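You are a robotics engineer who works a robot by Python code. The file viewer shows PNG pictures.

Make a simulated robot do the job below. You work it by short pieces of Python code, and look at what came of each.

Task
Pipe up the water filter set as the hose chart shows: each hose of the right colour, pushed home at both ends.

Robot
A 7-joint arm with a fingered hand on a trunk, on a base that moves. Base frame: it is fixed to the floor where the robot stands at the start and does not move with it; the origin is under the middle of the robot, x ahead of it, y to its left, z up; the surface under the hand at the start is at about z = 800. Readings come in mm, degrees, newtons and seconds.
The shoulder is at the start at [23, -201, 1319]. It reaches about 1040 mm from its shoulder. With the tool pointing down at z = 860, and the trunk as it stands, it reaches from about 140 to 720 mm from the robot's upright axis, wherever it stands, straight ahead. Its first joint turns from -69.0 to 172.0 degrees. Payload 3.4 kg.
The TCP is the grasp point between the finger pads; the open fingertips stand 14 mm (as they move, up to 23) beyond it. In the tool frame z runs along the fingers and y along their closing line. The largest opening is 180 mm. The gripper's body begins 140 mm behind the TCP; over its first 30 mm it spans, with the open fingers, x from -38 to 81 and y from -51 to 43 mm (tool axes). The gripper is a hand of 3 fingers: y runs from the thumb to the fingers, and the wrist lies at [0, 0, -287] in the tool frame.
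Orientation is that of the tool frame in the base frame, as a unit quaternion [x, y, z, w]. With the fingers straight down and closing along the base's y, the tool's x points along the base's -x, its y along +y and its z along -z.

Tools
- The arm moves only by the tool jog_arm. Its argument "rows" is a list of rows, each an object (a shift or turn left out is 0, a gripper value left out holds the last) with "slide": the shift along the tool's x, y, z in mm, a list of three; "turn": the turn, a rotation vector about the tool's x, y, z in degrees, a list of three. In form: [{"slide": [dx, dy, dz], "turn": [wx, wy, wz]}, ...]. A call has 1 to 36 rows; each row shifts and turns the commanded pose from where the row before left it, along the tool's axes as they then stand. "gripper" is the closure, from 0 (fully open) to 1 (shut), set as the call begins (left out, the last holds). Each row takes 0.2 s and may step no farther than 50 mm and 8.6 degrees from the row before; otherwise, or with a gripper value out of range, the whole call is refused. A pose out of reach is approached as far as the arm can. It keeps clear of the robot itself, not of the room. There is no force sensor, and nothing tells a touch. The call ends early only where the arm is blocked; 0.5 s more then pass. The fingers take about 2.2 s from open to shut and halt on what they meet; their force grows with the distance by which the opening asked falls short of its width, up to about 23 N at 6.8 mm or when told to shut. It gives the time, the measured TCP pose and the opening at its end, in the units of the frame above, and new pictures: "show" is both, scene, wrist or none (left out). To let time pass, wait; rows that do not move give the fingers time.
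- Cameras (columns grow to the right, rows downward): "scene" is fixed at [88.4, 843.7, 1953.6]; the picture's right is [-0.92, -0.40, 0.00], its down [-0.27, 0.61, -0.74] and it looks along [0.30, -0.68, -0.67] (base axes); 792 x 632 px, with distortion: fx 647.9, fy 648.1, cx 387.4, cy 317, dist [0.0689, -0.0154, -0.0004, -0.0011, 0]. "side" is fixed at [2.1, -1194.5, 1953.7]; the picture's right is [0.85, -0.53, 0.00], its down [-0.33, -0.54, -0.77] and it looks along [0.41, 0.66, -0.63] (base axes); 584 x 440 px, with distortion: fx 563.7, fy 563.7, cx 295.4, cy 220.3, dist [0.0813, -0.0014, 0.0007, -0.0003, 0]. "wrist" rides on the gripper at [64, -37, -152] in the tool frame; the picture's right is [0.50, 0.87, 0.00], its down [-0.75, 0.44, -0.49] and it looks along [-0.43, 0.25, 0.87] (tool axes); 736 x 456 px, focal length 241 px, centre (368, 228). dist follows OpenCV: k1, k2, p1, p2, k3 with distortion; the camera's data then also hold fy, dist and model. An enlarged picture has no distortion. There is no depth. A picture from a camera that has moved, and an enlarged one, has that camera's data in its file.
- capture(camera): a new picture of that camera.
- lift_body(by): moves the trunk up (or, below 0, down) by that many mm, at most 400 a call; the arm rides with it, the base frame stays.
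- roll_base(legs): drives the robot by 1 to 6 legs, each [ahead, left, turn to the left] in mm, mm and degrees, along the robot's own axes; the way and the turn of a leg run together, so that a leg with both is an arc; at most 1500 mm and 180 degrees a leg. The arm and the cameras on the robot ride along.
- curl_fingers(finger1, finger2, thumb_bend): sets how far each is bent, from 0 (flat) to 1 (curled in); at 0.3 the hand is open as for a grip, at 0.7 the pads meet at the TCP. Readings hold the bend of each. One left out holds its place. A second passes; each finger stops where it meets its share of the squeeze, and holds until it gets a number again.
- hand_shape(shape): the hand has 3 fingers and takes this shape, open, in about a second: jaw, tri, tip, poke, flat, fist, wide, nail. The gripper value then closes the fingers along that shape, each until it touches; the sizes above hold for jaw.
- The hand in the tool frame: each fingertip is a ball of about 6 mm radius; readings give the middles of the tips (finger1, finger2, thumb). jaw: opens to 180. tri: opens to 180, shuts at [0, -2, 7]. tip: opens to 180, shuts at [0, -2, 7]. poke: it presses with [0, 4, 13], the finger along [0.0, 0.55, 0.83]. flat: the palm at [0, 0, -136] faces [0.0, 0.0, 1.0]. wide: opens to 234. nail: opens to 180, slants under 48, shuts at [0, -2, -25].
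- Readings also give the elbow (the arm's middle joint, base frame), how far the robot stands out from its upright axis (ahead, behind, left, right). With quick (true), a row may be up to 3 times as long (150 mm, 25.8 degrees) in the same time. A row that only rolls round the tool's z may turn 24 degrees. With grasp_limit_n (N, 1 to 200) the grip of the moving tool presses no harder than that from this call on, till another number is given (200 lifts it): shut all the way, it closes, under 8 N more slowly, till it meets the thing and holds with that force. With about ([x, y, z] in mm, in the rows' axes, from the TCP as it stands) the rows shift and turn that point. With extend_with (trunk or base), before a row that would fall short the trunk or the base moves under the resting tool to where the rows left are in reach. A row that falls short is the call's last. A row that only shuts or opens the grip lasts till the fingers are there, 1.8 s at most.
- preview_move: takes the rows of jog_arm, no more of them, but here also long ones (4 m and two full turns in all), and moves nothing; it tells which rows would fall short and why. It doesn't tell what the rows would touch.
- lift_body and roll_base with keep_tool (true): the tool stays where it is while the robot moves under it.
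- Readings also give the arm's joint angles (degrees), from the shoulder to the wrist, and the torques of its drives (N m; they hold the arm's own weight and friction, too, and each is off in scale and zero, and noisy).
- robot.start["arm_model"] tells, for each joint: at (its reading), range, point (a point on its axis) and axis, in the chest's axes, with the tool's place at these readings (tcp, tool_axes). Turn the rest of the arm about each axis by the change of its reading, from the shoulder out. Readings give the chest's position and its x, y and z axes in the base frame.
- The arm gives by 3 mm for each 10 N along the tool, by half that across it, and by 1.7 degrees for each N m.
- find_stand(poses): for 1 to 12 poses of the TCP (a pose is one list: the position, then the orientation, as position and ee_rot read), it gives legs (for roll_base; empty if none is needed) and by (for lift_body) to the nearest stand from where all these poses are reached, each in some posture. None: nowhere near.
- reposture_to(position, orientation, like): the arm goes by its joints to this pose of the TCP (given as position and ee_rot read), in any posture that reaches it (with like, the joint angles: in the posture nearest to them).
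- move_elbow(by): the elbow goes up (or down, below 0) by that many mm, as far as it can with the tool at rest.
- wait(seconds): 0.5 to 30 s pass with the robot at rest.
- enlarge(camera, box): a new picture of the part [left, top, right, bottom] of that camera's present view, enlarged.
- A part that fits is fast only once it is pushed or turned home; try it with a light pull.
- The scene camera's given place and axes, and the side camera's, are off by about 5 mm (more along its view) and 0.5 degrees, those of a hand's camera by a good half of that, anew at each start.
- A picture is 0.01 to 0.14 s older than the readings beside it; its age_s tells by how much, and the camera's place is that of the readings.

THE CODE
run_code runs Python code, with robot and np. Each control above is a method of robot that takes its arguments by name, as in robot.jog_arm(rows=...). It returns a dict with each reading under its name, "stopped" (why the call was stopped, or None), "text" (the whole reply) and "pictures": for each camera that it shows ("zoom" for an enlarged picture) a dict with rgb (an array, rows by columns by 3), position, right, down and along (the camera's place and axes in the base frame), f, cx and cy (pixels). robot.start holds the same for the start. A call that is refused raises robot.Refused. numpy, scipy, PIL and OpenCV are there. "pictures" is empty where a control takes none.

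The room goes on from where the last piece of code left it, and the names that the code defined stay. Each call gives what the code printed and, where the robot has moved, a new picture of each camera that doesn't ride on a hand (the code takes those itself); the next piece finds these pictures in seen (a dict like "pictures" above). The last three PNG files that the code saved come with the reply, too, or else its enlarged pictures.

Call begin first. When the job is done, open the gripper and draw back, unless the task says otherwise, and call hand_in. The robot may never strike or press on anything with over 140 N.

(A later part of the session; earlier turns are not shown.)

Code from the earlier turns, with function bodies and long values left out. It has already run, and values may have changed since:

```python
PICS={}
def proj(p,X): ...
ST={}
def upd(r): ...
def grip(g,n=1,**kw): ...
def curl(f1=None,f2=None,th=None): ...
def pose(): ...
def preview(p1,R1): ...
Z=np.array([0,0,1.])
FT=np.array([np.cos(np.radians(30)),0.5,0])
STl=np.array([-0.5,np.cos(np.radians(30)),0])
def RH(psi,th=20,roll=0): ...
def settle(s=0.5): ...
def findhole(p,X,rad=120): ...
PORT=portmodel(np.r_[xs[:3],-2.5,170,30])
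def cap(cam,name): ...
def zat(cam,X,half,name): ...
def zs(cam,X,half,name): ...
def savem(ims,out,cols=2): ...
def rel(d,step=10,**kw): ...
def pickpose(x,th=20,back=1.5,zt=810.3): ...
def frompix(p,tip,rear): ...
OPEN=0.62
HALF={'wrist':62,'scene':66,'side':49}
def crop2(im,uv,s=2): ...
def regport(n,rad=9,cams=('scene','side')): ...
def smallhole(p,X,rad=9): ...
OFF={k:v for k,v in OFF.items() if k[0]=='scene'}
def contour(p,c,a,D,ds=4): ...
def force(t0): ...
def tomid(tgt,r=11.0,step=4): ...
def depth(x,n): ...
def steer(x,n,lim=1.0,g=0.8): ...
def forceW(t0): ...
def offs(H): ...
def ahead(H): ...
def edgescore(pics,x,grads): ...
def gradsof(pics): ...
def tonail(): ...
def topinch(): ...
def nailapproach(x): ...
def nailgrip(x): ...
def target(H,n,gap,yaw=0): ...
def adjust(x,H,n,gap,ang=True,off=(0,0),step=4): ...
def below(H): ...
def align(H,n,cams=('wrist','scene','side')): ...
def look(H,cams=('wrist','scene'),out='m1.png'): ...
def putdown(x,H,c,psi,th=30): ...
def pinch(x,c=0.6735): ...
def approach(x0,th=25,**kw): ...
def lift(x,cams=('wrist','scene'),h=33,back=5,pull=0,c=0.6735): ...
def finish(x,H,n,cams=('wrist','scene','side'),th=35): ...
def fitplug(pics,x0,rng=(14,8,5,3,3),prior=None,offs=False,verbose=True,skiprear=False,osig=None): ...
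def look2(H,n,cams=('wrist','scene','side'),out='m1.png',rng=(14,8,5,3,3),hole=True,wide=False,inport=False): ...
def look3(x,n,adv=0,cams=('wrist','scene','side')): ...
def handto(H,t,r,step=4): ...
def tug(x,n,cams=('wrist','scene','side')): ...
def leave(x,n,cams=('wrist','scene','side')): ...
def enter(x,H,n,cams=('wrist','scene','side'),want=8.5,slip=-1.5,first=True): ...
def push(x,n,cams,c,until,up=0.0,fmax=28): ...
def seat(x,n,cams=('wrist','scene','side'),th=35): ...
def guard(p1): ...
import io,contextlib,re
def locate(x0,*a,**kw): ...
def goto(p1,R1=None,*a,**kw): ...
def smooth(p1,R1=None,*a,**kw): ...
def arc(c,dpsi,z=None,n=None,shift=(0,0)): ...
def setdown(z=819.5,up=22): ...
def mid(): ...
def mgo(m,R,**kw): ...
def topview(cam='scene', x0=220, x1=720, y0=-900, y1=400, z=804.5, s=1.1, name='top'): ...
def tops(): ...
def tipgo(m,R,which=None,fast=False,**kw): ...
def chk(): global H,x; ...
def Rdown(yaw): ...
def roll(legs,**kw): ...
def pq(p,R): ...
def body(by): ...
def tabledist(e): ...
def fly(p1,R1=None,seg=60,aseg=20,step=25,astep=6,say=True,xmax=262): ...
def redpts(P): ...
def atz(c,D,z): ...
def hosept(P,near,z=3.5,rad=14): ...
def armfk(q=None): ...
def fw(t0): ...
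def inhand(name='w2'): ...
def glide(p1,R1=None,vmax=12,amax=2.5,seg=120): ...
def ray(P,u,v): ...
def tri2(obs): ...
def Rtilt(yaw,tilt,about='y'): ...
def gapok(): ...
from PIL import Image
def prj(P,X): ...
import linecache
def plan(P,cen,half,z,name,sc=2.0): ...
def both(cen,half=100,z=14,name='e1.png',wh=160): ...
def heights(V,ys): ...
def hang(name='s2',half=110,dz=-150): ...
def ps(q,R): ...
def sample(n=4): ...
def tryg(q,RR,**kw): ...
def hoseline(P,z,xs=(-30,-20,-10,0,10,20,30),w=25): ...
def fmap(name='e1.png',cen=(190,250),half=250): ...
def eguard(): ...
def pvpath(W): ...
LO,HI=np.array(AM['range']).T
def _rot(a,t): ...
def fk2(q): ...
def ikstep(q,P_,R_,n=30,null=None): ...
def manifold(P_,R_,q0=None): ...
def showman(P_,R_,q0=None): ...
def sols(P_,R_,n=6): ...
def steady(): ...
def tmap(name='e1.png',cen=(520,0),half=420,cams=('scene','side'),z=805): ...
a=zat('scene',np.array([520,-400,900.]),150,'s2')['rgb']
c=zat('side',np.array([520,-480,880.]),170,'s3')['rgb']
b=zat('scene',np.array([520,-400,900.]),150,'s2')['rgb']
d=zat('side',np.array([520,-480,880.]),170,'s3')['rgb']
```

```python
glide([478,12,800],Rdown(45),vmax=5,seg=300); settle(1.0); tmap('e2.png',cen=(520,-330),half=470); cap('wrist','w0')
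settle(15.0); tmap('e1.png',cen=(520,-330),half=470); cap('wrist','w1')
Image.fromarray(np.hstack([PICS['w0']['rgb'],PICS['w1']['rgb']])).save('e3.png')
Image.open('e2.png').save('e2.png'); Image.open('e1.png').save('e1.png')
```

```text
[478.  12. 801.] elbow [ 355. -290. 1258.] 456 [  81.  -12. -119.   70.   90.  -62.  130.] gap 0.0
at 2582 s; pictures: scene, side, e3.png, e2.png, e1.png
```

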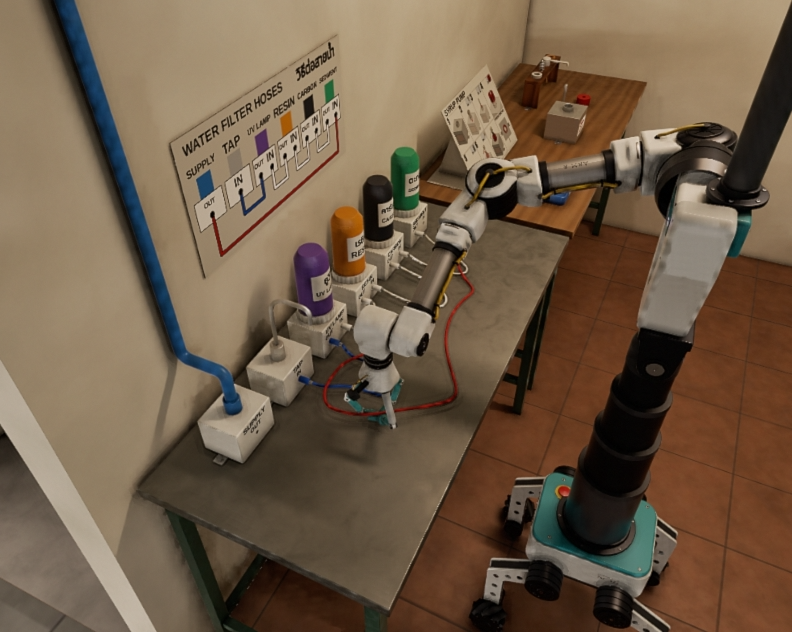

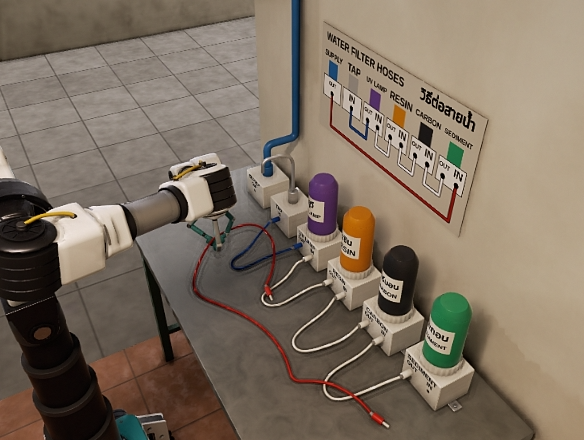

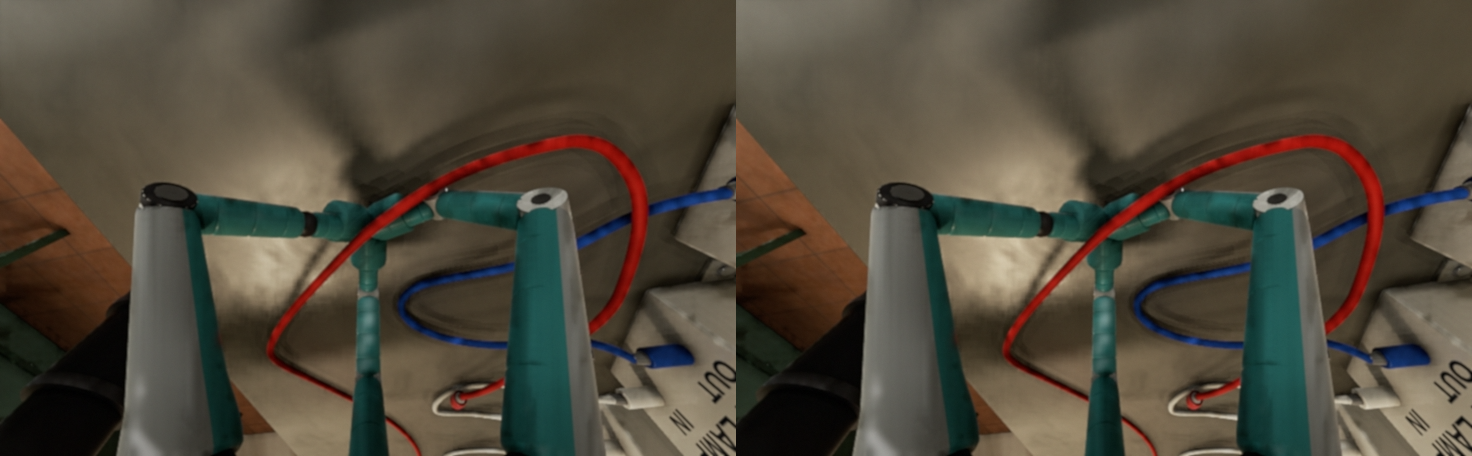

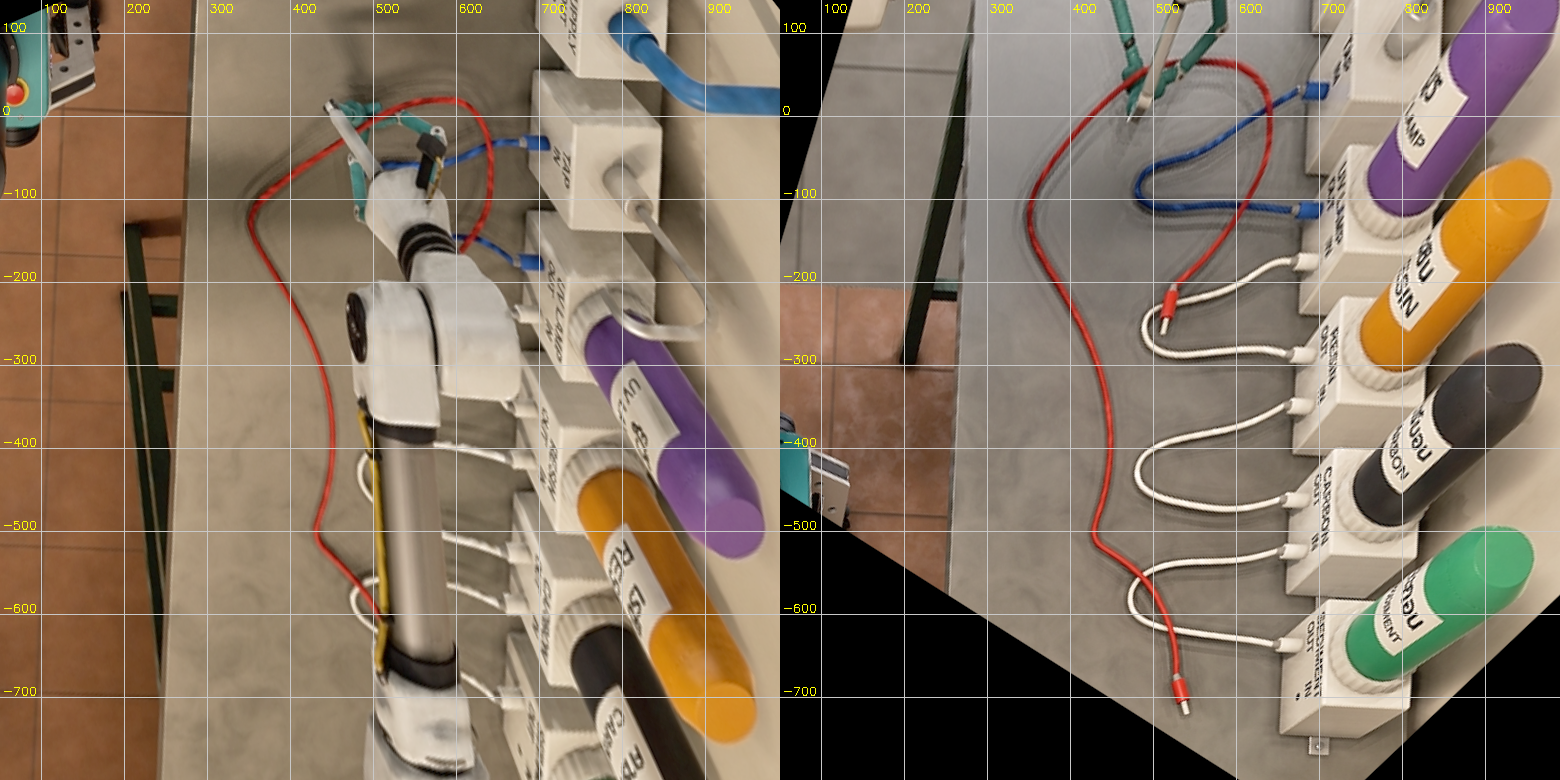

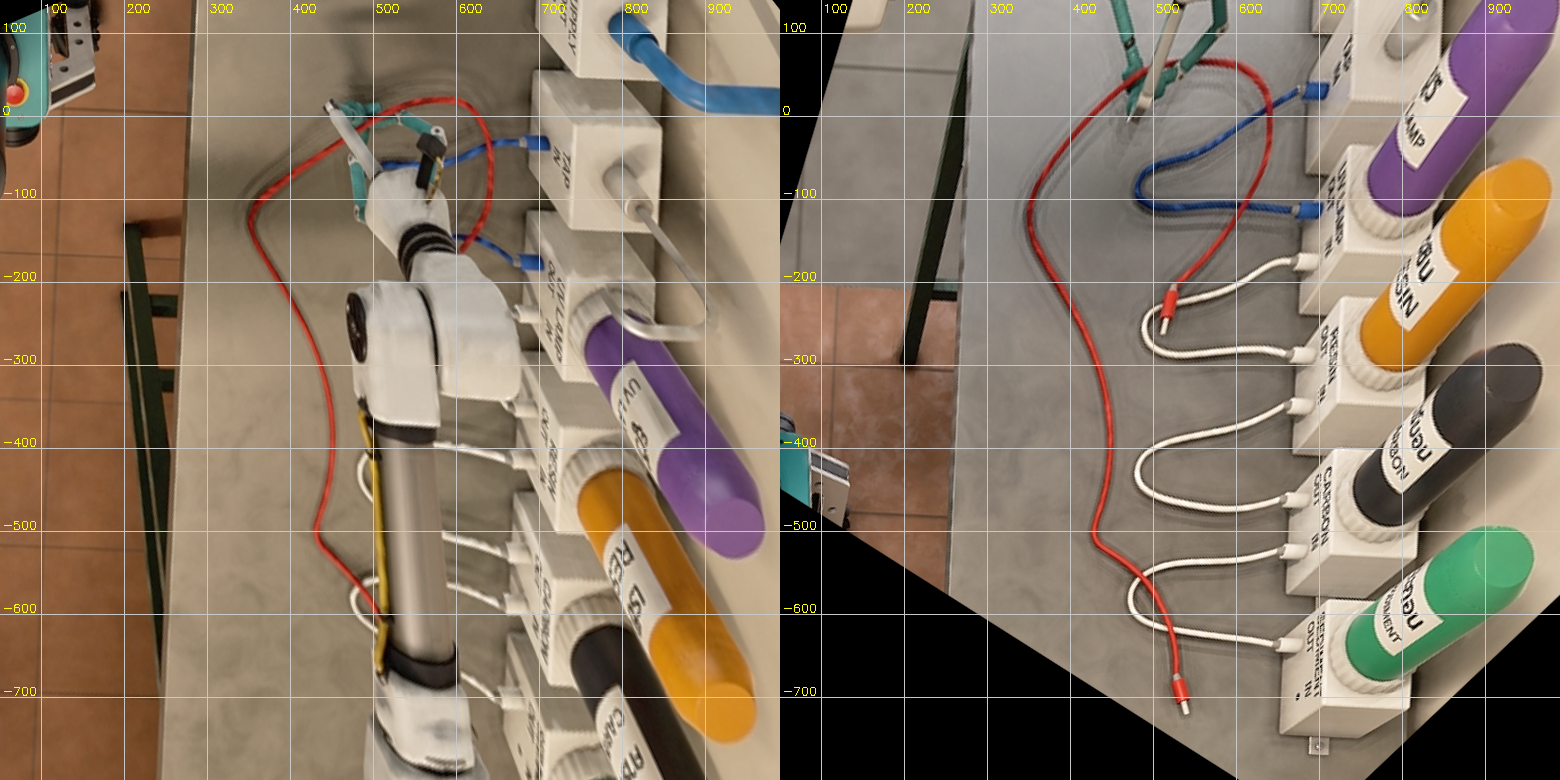

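```python
glide([478,14,790],Rdown(30),vmax=4,seg=300)
grip(0.88,grasp_limit_n=8); settle(1.0); cap('wrist','w0'); grip(0.7); settle(3.0); cap('wrist','w1')
Image.fromarray(np.hstack([PICS['w0']['rgb'],PICS['w1']['rgb']])).save('e3.png'); tmap('e1.png',cen=(520,-330),half=470)
```

```text
[478.  13. 789.] elbow [ 350. -294. 1245.] 443 [  78.  -12. -118.   69.   87.  -62.  146.] gap 0.0
at 2591 s; pictures: scene, side, w1.png, e3.png, e1.png
```

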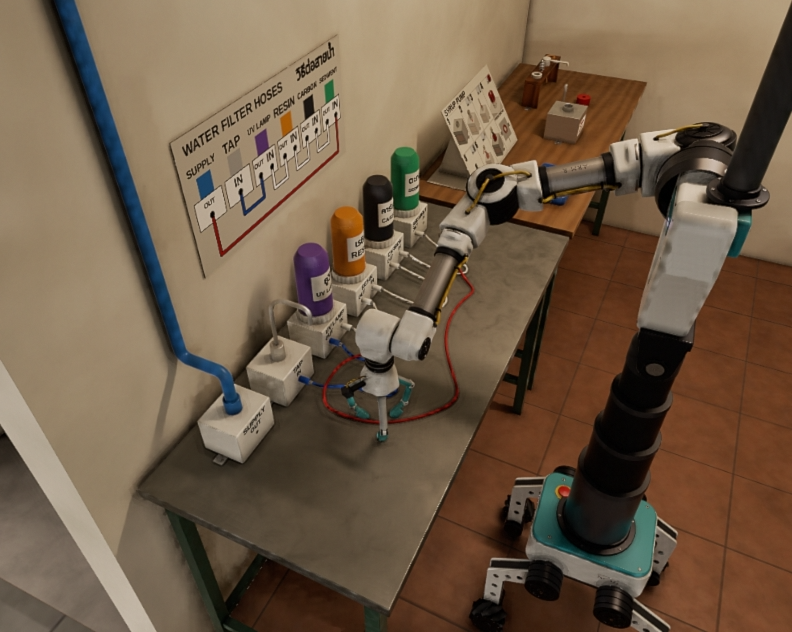

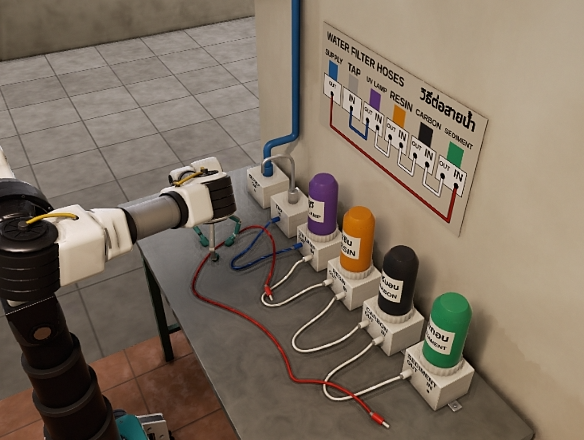

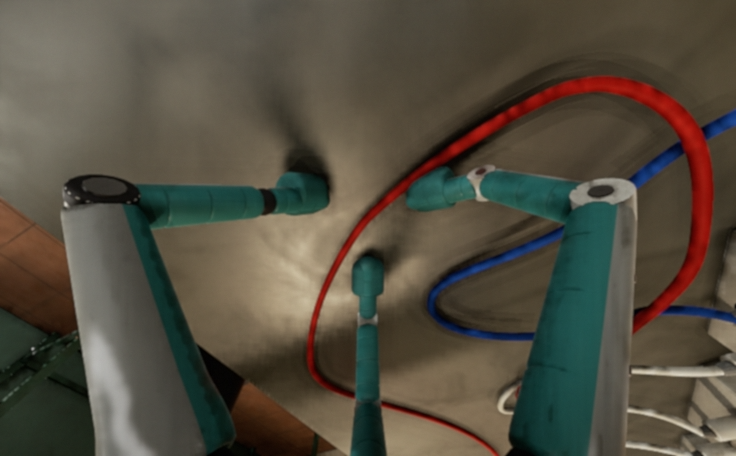

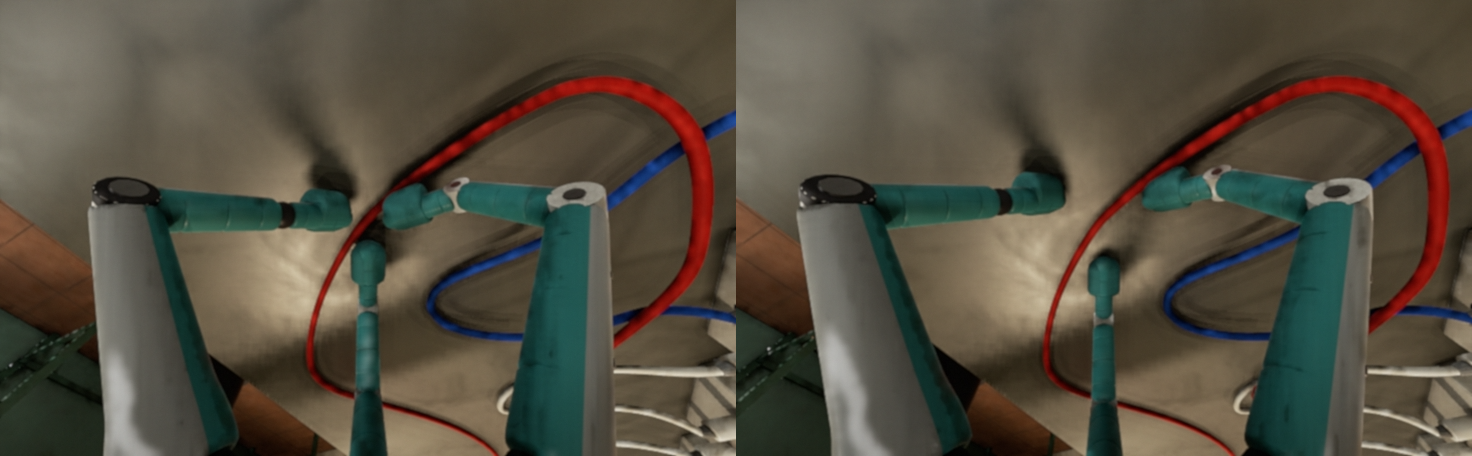

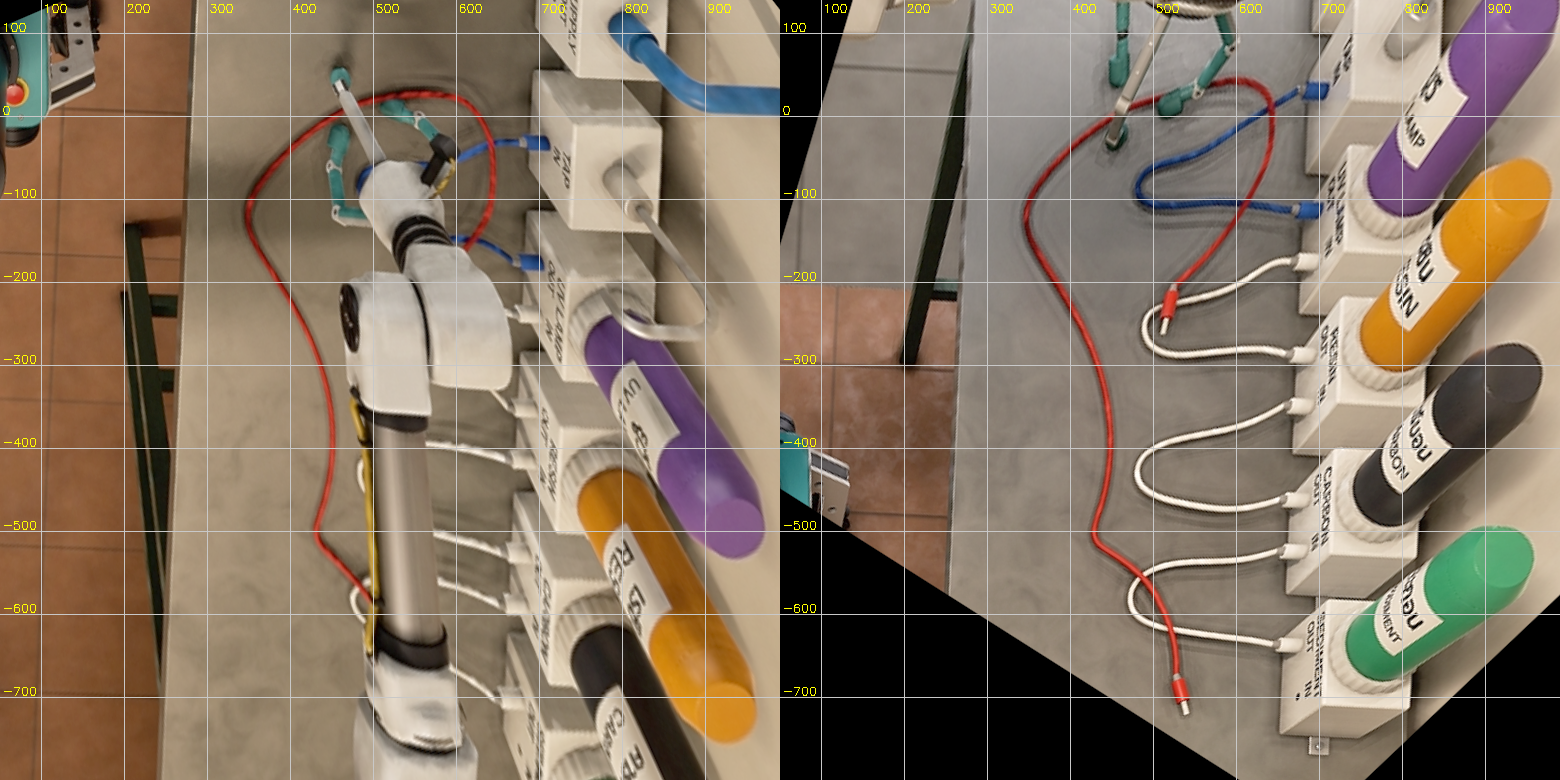

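```python
rel([0,0,24],step=4); rel([0,0,120],step=20); glide([420,-150,960],Rdown(90),vmax=20,amax=4,seg=300)
r=robot.move_elbow(by=-250); upd(r); print(ST['elbow'],ST['joint angles'])
bx,by_,h=ST['robot x, y, heading']
for k in (0.5,1.0):
    x,y,h=ST['robot x, y, heading']; d=np.array([-x,-y])*k; c,s=np.cos(np.radians(h)),np.sin(np.radians(h))
    roll([[float(c*d[0]+s*d[1]),float(-s*d[0]+c*d[1]),float(-h*k)]],keep_tool=True)
steady(); print(ST['trunk travel left (down, up)'])
print(OPEN,FT,STl,HALF,{k:np.round(v,1) for k,v in PORT.items()},list(OFF.keys()))
```

```text
[ 421. -152.  961.] elbow [ 371. -494. 1365.] 563 [  95.   18. -110.  116.   86.  -71.   99.] gap 54.1
[305.1, -472.3, 1121.1] [52.6, 14.8, -66.8, 114.6, 59.1, -113.6, 86.4]
base [-15.6, -106.1, 0.5] stopped None tcp [419.7, -149.1, 959.6]
base [1.3, 2.0, 0.1] stopped None tcp [420.7, -145.0, 960.6]
[-450.0, 92.0]
0.62 [0.87 0.5  0.  ] [-0.5   0.87  0.  ] {'wrist': 62, 'scene': 66, 'side': 49} {'sup': array([696.4, 165.4, 840. ]), 'tap': array([689. ,  -4.5, 840. ]), 'uvo': array([ 682.9, -144.3,  840. ]), 'uvi': array([ 680.3, -204.3,  840. ]), 'ro': array([ 675.5, -314.2,  840. ]), 'ri': array([ 672.9, -374.1,  840. ]), 'co': array([ 668.1, -484. ,  840. ]), 'ci': array([ 665.4, -544. ,  840. ]), 'so': array([ 660.6, -653.9,  840. ]), 'si': array([ 658. , -713.8,  840. ])} [('scene', 'sup'), ('scene', 'tap'), ('scene', 'uvo'), ('scene', 'uvi'), ('scene', 'ro'), ('scene', 'ri'), ('scene', 'co'), ('scene', 'ci'), ('scene', 'so'), ('scene', 'si'), ('side', 'sup'), ('side', 'tap'), ('side', 'uvo'), ('side', 'uvi'), ('side', 'ro'), ('side', 'ri'), ('side', 'co'), ('side', 'ci'), ('side', 'so'), ('side', 'si')]
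at 2610 s; pictures: scene, side
```

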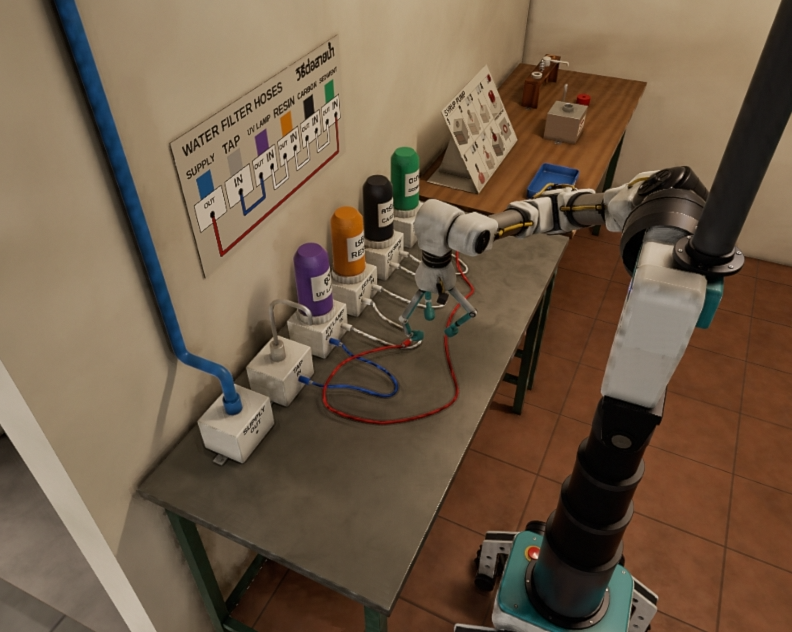

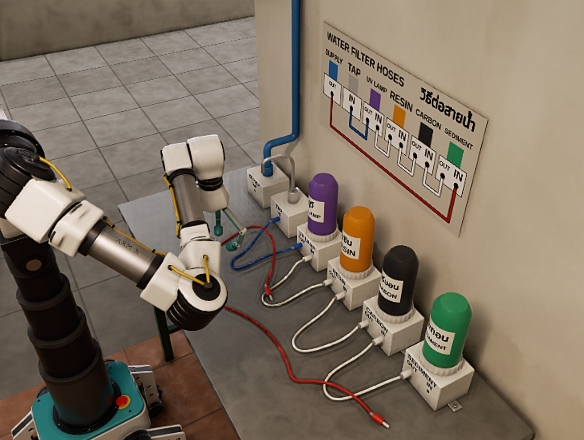

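```python
body(-24); topinch(); curl(1.0,OPEN,OPEN); print(ST['bend'],ST['fingertips'])
glide([450,-450,960],RH(10,20),vmax=22,amax=5,seg=400); glide([560,-725,900],RH(-5,27),vmax=20,amax=5,seg=400); settle()
P=zs('wrist',PORT['si'],62,'w2'); b=findhole(P,PORT['si'],60); print(b)
if b is not None:
    d=b[1]-proj(P,PORT['si']); dep=(PORT['si']-P['position'])@P['along']; print('hole off mm',(d[0]*P['right']+d[1]*P['down'])*dep/P['f'])
cap('wrist','w1'); zs('side',np.array([540,-690,810.]),49,'s3')
for psi in (-50,-65,-78): print(psi,preview(np.array([533,-690,850.]),RH(psi,28))['text'][:150])
```

```text
trunk [-426.0, 116.0] None [419.6, -146.8, 936.1] [237.2, -439.7, 1105.6]
[1.0, 0.62, 0.62] [[-38.0, -21.2, -70.0], [-20.6, 12.3, 7.1], [-0.7, -25.0, 7.8]]
[ 448. -449.  960.] elbow [  28. -582. 1366.] 608 [ 23. 100. -47. 131.  68. -50.  95.] gap 70.5
[ 560. -725.  901.] elbow [  99. -571. 1245.] 469 [ 30.  78. -40.  76.  83. -51.  58.] gap 70.5
(np.float64(4.81621456975141), array([362.52, 228.51]), np.float64(7.629463874159818), np.float64(0.5164856222424287))
hole off mm [-0.66  0.31 -0.26]
-50 every row is in reach
fingertips at the last pose, as now bent (base frame): [[488.0, -635.0, 891.0], [513.0, -698.0, 838.0], [546.0, -670.0, 838.0]]
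-65 every row is in reach
fingertips at the last pose, as now bent (base frame): [[504.0, -625.0, 891.0], [512.0, -692.0, 838.0], [550.0, -674.0, 838.0]]
-78 every row is in reach
fingertips at the last pose, as now bent (base frame): [[519.0, -620.0, 891.0], [512.0, -687.0, 838.0], [553.0, -678.0, 838.0]]
at 2632 s; pictures: scene, side, w2.png, w1.png, s3.png
```

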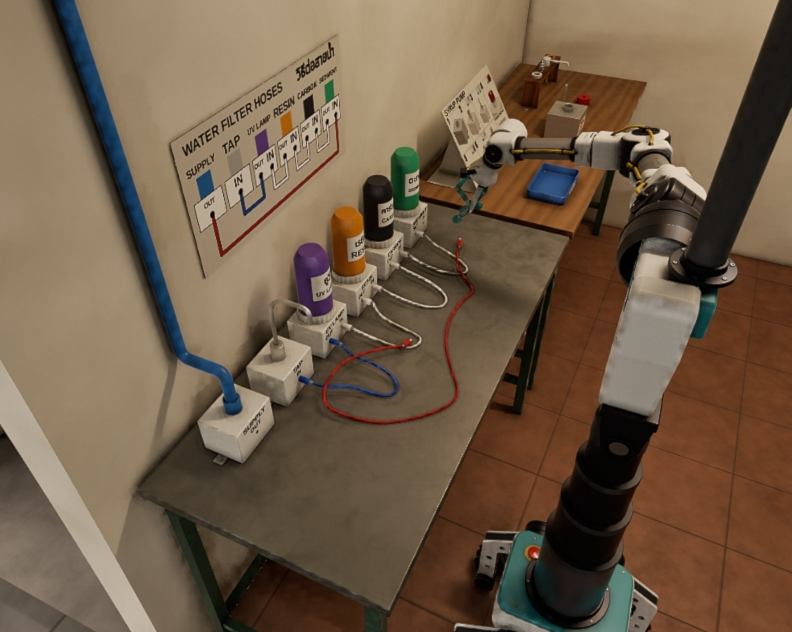

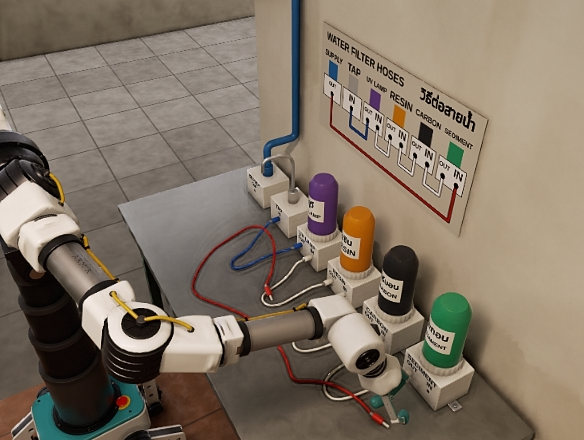

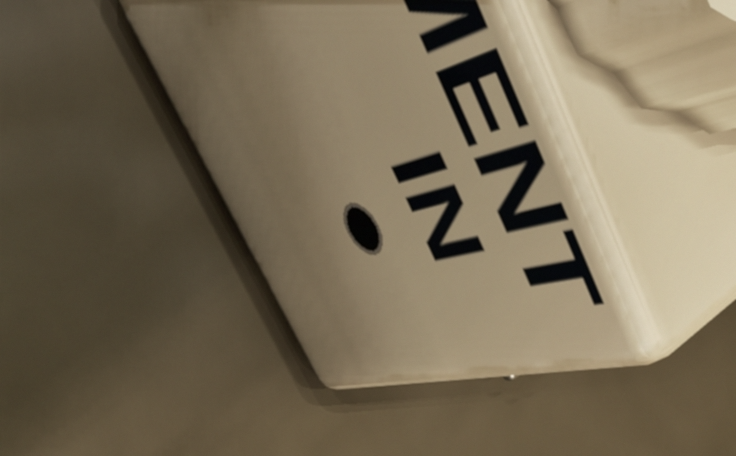

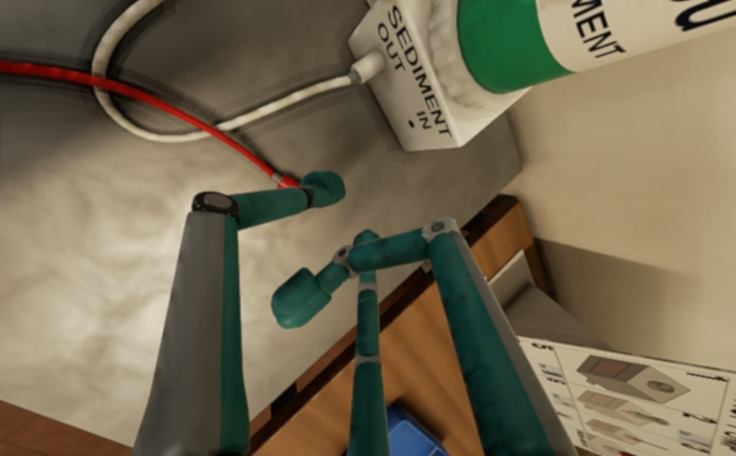

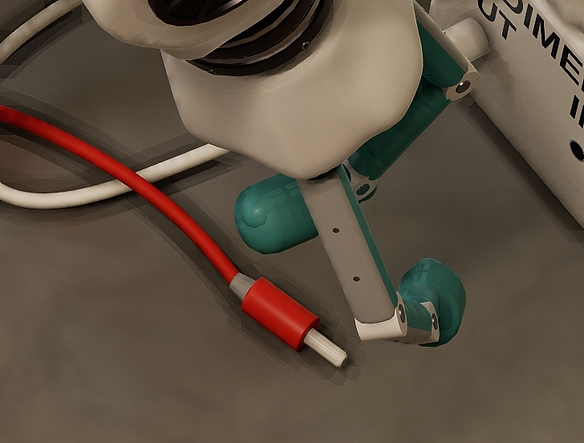

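```python
x=frompix(PICS['s3'],(345,361),(235,282)); print(x)
smooth(np.r_[x[:2]+[-8,0],890.],RH(-40,27),vmax=20,amax=5); goto(np.r_[x[:2]+[-3,8],872.],RH(x[3],28),fix=0); settle(); print(ST['joint angles'],ST['elbow'])
x=locate(x); print(x); savem([locate.im],'m2.png'); cap('wrist','w1')
```

```text
[ 530.82 -694.74  808.3   -72.47   -2.  ]
[29.0, 68.7, -44.0, 89.1, 41.4, -76.8, 153.7] [120.9, -547.3, 1187.0]
fit [ 535.22 -693.77  808.3   -74.92   -1.38] n [148] rms 0.46
[ 535.22 -693.77  808.3   -74.92   -1.38]
at 2637 s; pictures: scene, side, m2.png, w1.png
```

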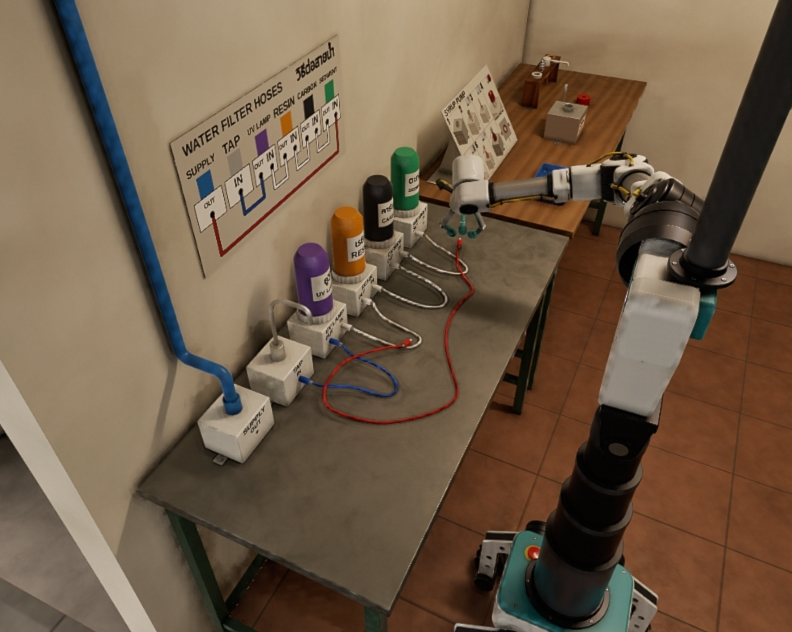

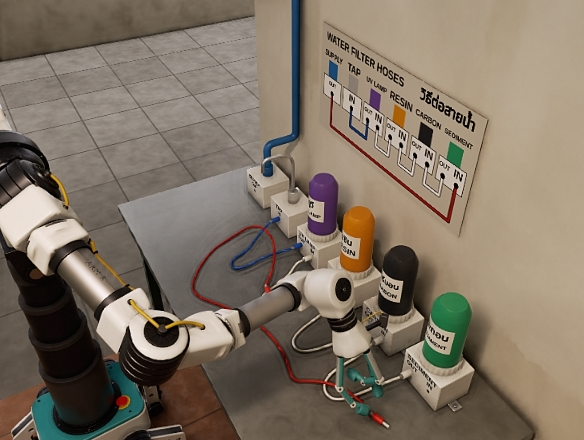

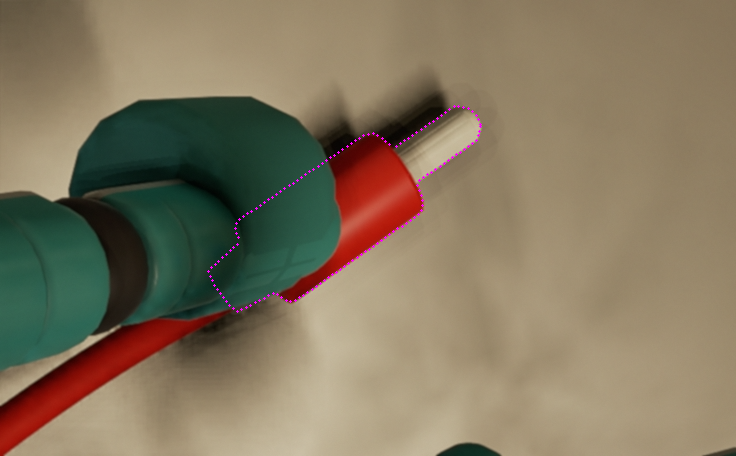

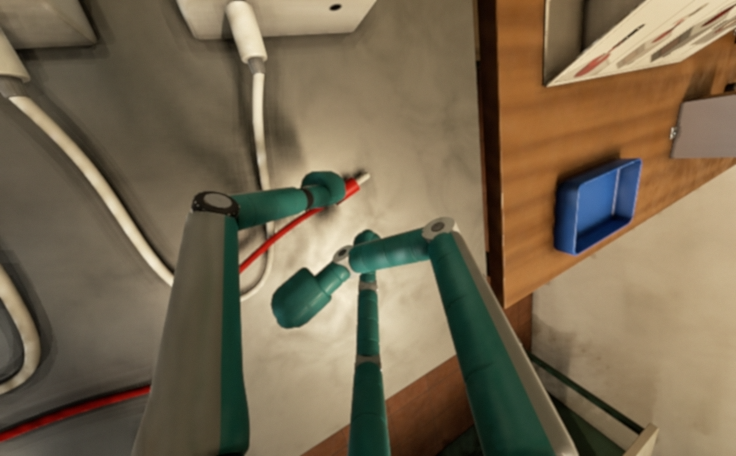

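```python
x=approach(x,th=28,back=5,hover=35); print(x,ST['joint angles']); savem([locate.im],'m2.png'); zs('side',x[:3],49,'s3')
```

```text
fit [ 534.96 -692.77  808.3   -75.25   -1.79] n [83] rms 0.44
fit [ 534.54 -692.95  808.3   -75.24   -1.8 ] n [81] rms 0.36
to go [-11.4  234.51 334.74] yaw err [ 0.23 -0.3  -1.6 ]
[ 534.54 -692.95  808.3   -75.24   -1.8 ] [86.4, -23.7, 35.0, 86.6, -88.9, -115.4, 72.0]
at 2646 s; pictures: scene, side, m2.png, s3.png
```

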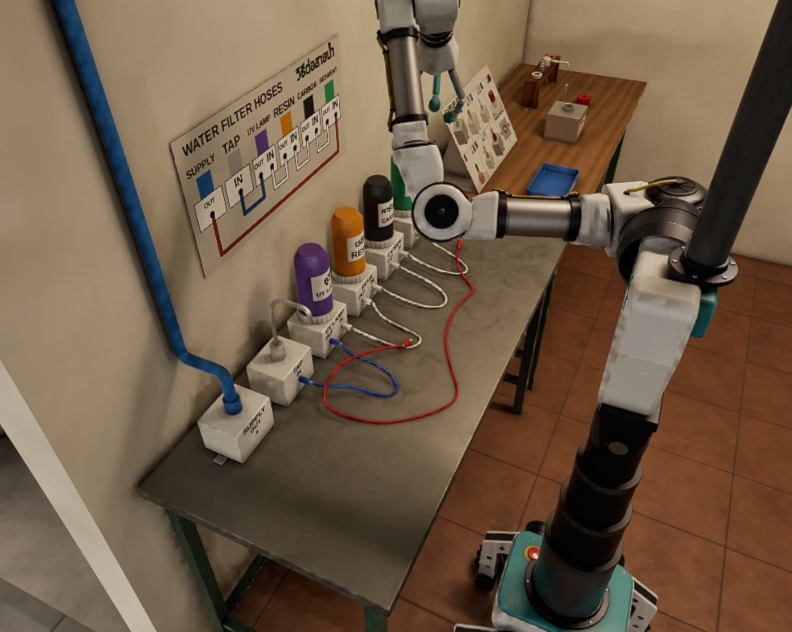

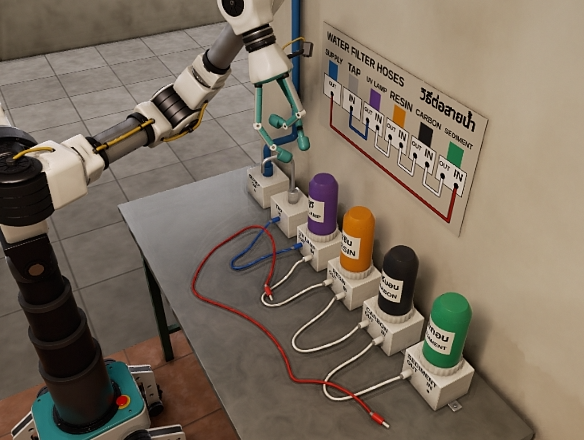

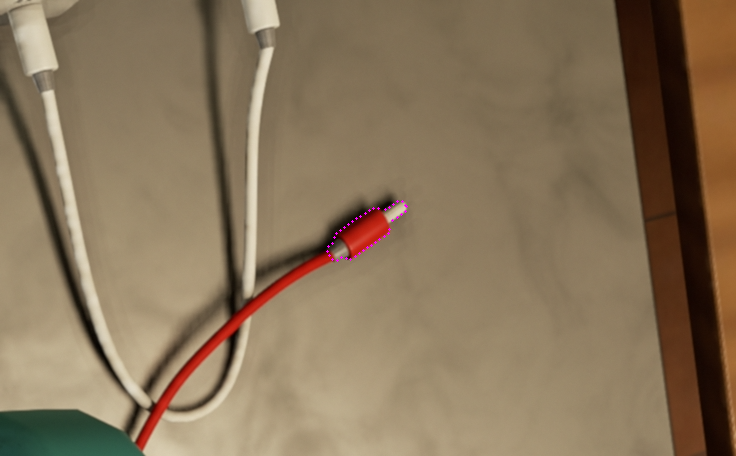

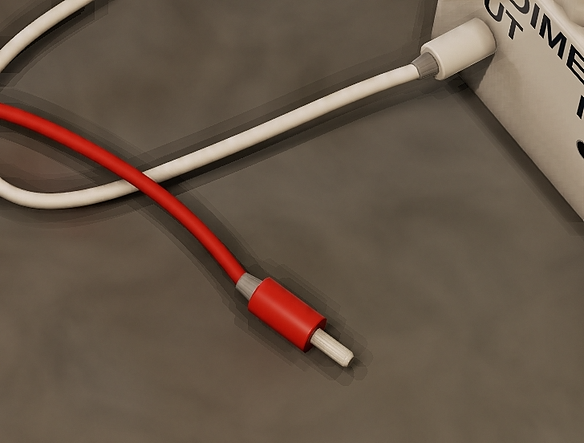

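```python
import ast,types
codes=sorted([(int(k[4:]),''.join(v[2])) for k,v in linecache.cache.items() if re.fullmatch(r'code\d+',k) and len(v)>2])
print(len(codes),codes[0][0],codes[-1][0])
assign={}
def walk(n,k,s):
    for c in ast.iter_child_nodes(n):
        if isinstance(c,ast.FunctionDef): assign.setdefault(c.name,[]).append((k,'def')); continue
        if isinstance(c,(ast.Lambda,ast.ListComp,ast.GeneratorExp,ast.DictComp,ast.SetComp)): continue
        if isinstance(c,ast.Name) and isinstance(c.ctx,ast.Store): assign.setdefault(c.id,[]).append((k,s.splitlines()[c.lineno-1][max(0,c.col_offset):c.col_offset+60]))
        walk(c,k,s)
for k,s in codes:
    try: walk(ast.parse(s),k,s)
    except Exception as e: print('parse',k)
import dis
def gl(co):
    o={i.argval for i in dis.get_instructions(co) if i.opname in('LOAD_GLOBAL','LOAD_NAME')}
    for c in co.co_consts:
        if isinstance(c,types.CodeType): o|=gl(c)
    return o
seen_=set(); todo=['approach','lift','align','finish','locate','frompix','setdown','arc','tops','regport','look3','topinch','curlto','RH']
while todo:
    n=todo.pop()
    if n in seen_ or n not in globals(): continue
    seen_.add(n); f=globals()[n]
    if isinstance(f,types.FunctionType) and re.fullmatch(r'code\d+',f.__code__.co_filename): todo+=list(gl(f.__code__))
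for n in sorted(seen_):
    A_=assign.get(n,[])
    if len(A_)>1 and (A_[-1][0]>100 or A_[-1][1]!='def'): print(n,A_[-4:] if len(A_)>4 else A_, 'FIRST',A_[0] if len(A_)>4 else '')
```

```text
261 0 260
AM [(9, "AM=robot.start['arm_model']"), (158, "AM=robot.start['arm_model']"), (227, "AM=robot.start['arm_model']; print(AM)")] FIRST 
DIM [(16, 'DIM=np.array([8.0,13.0,3.2,16.0,5.0,3.8,8.0]) # rb, half len'), (17, 'DIM=np.array([7.5,13.1,3.22,15.9,4.8,3.8,7.3])')] FIRST 
G [(20, 'G=-8*FT+7*Z'), (169, 'G=p+R@np.array([0,-3,-26.])')] FIRST 
OFF [(33, 'OFF={}'), (35, "OFF={k:v for k,v in OFF.items() if k[0]=='scene'}")] FIRST 
PORT [(11, "PORT={'sup':[689,160,847],'tap':[681,-10,847],'uvo':[672.5,-"), (11, 'PORT={k:np.array(v,float) for k,v in PORT.items()}'), (15, 'PORT=portmodel(np.r_[xs[:3],-2.5,170,30]);PSI=-2.5;NF=avec(P')] FIRST 
THMIN [(64, 'THMIN,THMAX=25,40'), (105, 'THMIN=29'), (107, 'THMIN=27'), (109, 'THMIN=25')] FIRST 
WP [(10, "WP=R0.T@(w0['position']-np.array(robot.start['position']));W"), (15, 'WP=WP+xs[12:15];WR=WR@Rot.from_rotvec(xs[15:18],degrees=True')] FIRST 
WR [(10, "WR=R0.T@np.column_stack([w0['right'],w0['down'],w0['along']]"), (15, 'WR=WR@Rot.from_rotvec(xs[15:18],degrees=True).as_matrix();pr')] FIRST 
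inhand [(22, 'def'), (164, 'def')] FIRST 
ray [(3, 'def'), (168, 'def')] FIRST
at 2646 s; pictures: none, as the robot has not moved
```

```python
G=-8*FT+7*Z
for k in (3,168):
    s=dict(codes)[k]; i=s.index('def ray'); print(k,s[i:i+330].split('\ndef ')[0])
Pk,Rk=pickpose(x,28,5,809.3); print(Pk,ST['position'],ST['elbow'])
print(preview(Pk+Z*70,Rk)['text'][:200])
glide([520,-600,1020],Rk,vmax=18,seg=100); glide(Pk+Z*75,Rk,vmax=16,seg=100)
```

```text
3 def ray(p,u,v):
    fy=p.get('fy',p['f'])
    if 'dist' in p:
        K=np.array([[p['f'],0,p['cx']],[0,fy,p['cy']],[0,0,1.]])
        x,y=cv2.undistortPoints(np.array([[[u,v]]],float),K,np.array(p['dist']))[0,0]
    else: x,y=(u-p['cx'])/p['f'],(v-p['cy'])/fy
    d=x*p['right']+y*p['down']+p['along']; return np.array(p['positio
168 def ray(P,u,v):
    d=np.array(P['along'])+(u-P['cx'])/P['f']*np.array(P['right'])+(v-P['cy'])/P['f']*np.array(P['down']); return np.array(P['position']),d/np.linalg.norm(d)
[ 534.23 -691.77  819.24] [518.2, -388.7, 1357.1] [382.6, -61.3, 1328.3]
every row is in reach
fingertips at the last pose, as now bent (base frame): [[515.0, -622.0, 931.0], [511.0, -690.0, 878.0], [553.0, -679.0, 878.0]]
[ 520. -598. 1019.] elbow [ 359. -157. 1142.] 340 [ 59. -10.  55.  90. -62. -87.  72.] gap 70.5
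[ 533. -693.  894.] elbow [ 339. -235. 1104.] 302 [ 53.   1.  61.  70. -53. -72.  79.] gap 70.5
at 2659 s; pictures: scene, side
```

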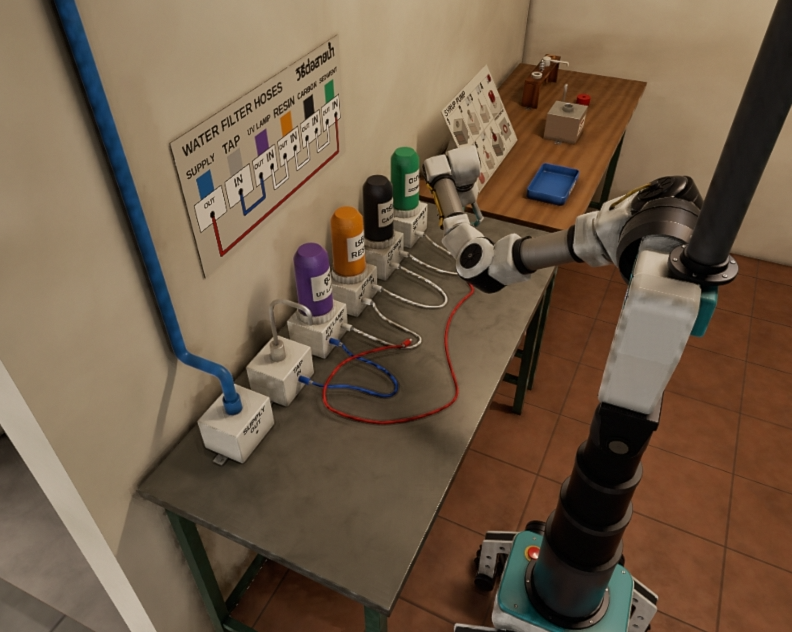

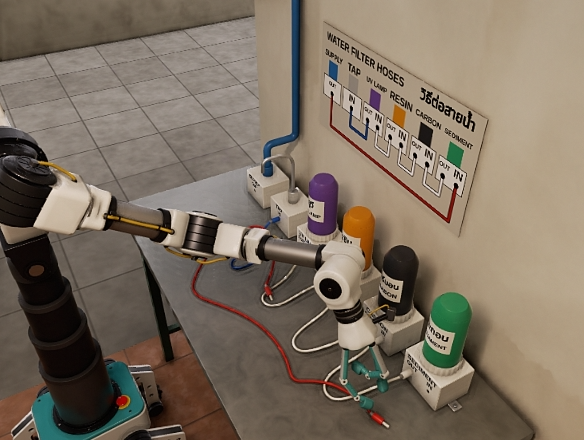

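```python
s=dict(codes)[3]; i=s.index('def ray'); exec(s[i:].split('\ndef ')[0])
glide([450,-640,980],RH(-45,25),vmax=18,seg=200)
r=robot.move_elbow(by=-200); upd(r); print(ST['elbow'],ST['joint angles'])
p,R=pose(); M=manifold(p,R); ok=[q for q in M if ((q>LO+3)&(q<HI-3)).all()]
for q in ok[::3]: print(np.round(q),np.round(fk2(q)[0][3]))
```

```text
[ 452. -638.  980.] elbow [ 344. -214. 1107.] 305 [ 54.  -2.  62. 101. -40. -97.  29.] gap 70.5
[214.3, -315.0, 1007.3] [27.5, 14.2, 37.1, 106.7, -8.5, -110.7, 60.1]
[  28.   14.   37.  105.   -8. -110.   60.] [ 216. -316. 1009.]
[  17.   25.   28.  109.    8. -111.   77.] [ 147. -381. 1005.]
[   6.   38.   22.  112.   24. -106.   94.] [  82. -450. 1034.]
[ -6.  53.  19. 114.  38. -97. 109.] [  30. -516. 1100.]
[-21.  68.  20. 115.  48. -84. 122.] [   3. -563. 1189.]
[-42.  78.  32. 116.  53. -74. 129.] [   0. -582. 1258.]
[ 151.   43.  142.  113.   33.  -10. -165.] [ 178. -479. 1545.]
[ 149.   41.  140.  110.   14.   -4. -144.] [ 191. -469. 1548.]
[ 148.   40.  140.  106.   -7.   -0. -123.] [ 196. -466. 1547.]
[ 148.   41.  141.  102.  -28.    4. -102.] [ 194. -469. 1545.]
[ -60.   83.   55.   96. -114.   68.  -69.] [  16. -587. 1297.]
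[ -38.   79.   38.   97. -117.   73.  -72.] [  11. -584. 1265.]
[ -18.   68.   29.   98. -126.   83.  -79.] [  12. -565. 1193.]
[  -4.   54.   33.  100. -140.   96.  -91.] [  34. -522. 1107.]
at 2665 s; pictures: scene, side
```

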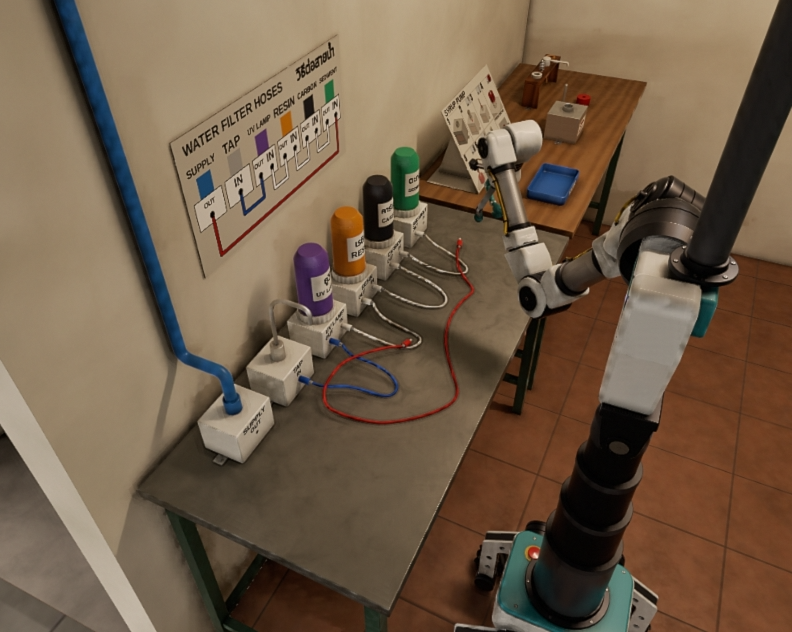

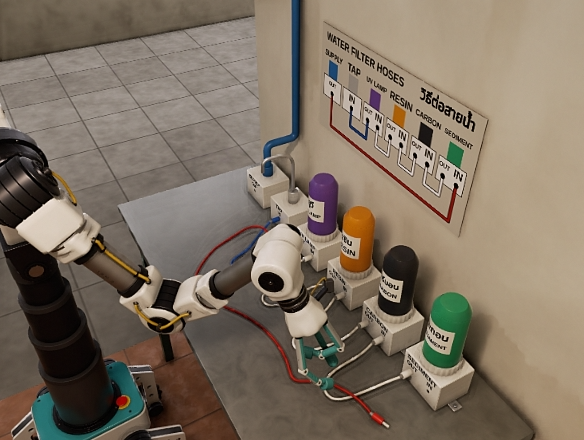

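```python
r=robot.reposture_to(position=ST['position'],orientation=ST['ee_rot'],like=[4,41,21,112,27,-104,97]); upd(r); print(ST['position'],ST['elbow'],ST['joint angles'])
Pk,Rk=pickpose(x,28,5,809.3); glide(Pk+Z*70,Rk,vmax=18,seg=120); settle()
x=locate(x); Pk,Rk=pickpose(x,28,5,809.3); assert np.linalg.norm(Pk-pose()[0])<80
x=approach(x,th=28,back=5,hover=35); print(x,ST['joint angles'],ST['elbow']); savem([locate.im],'m2.png'); zs('side',x[:3],49,'s3')
```

```text
[452.5, -637.5, 980.1] [60.2, -472.5, 1054.9] [1.9, 43.0, 20.8, 113.8, 28.7, -104.2, 99.9]
[ 535. -692.  888.] elbow [ 168. -437. 1051.] 266 [ 22.  38.   1.  80.   9. -93. 124.] gap 70.5
fit [ 534.57 -692.36  808.29  -75.16   -1.97] n [129] rms 0.46
fit [ 534.74 -692.87  808.29  -75.15   -1.87] n [152] rms 0.48
fit [ 534.87 -693.39  808.28  -74.74   -1.43] n [174] rms 0.59
to go [ -1.19  -0.85 -14.42] yaw err [-0.04  0.04  0.56]
[ 534.87 -693.39  808.28  -74.74   -1.43] [20.6, 36.4, -0.9, 74.8, 8.5, -85.7, 126.4] [161.4, -428.6, 1045.9]
at 2675 s; pictures: scene, side, m2.png, s3.png
```

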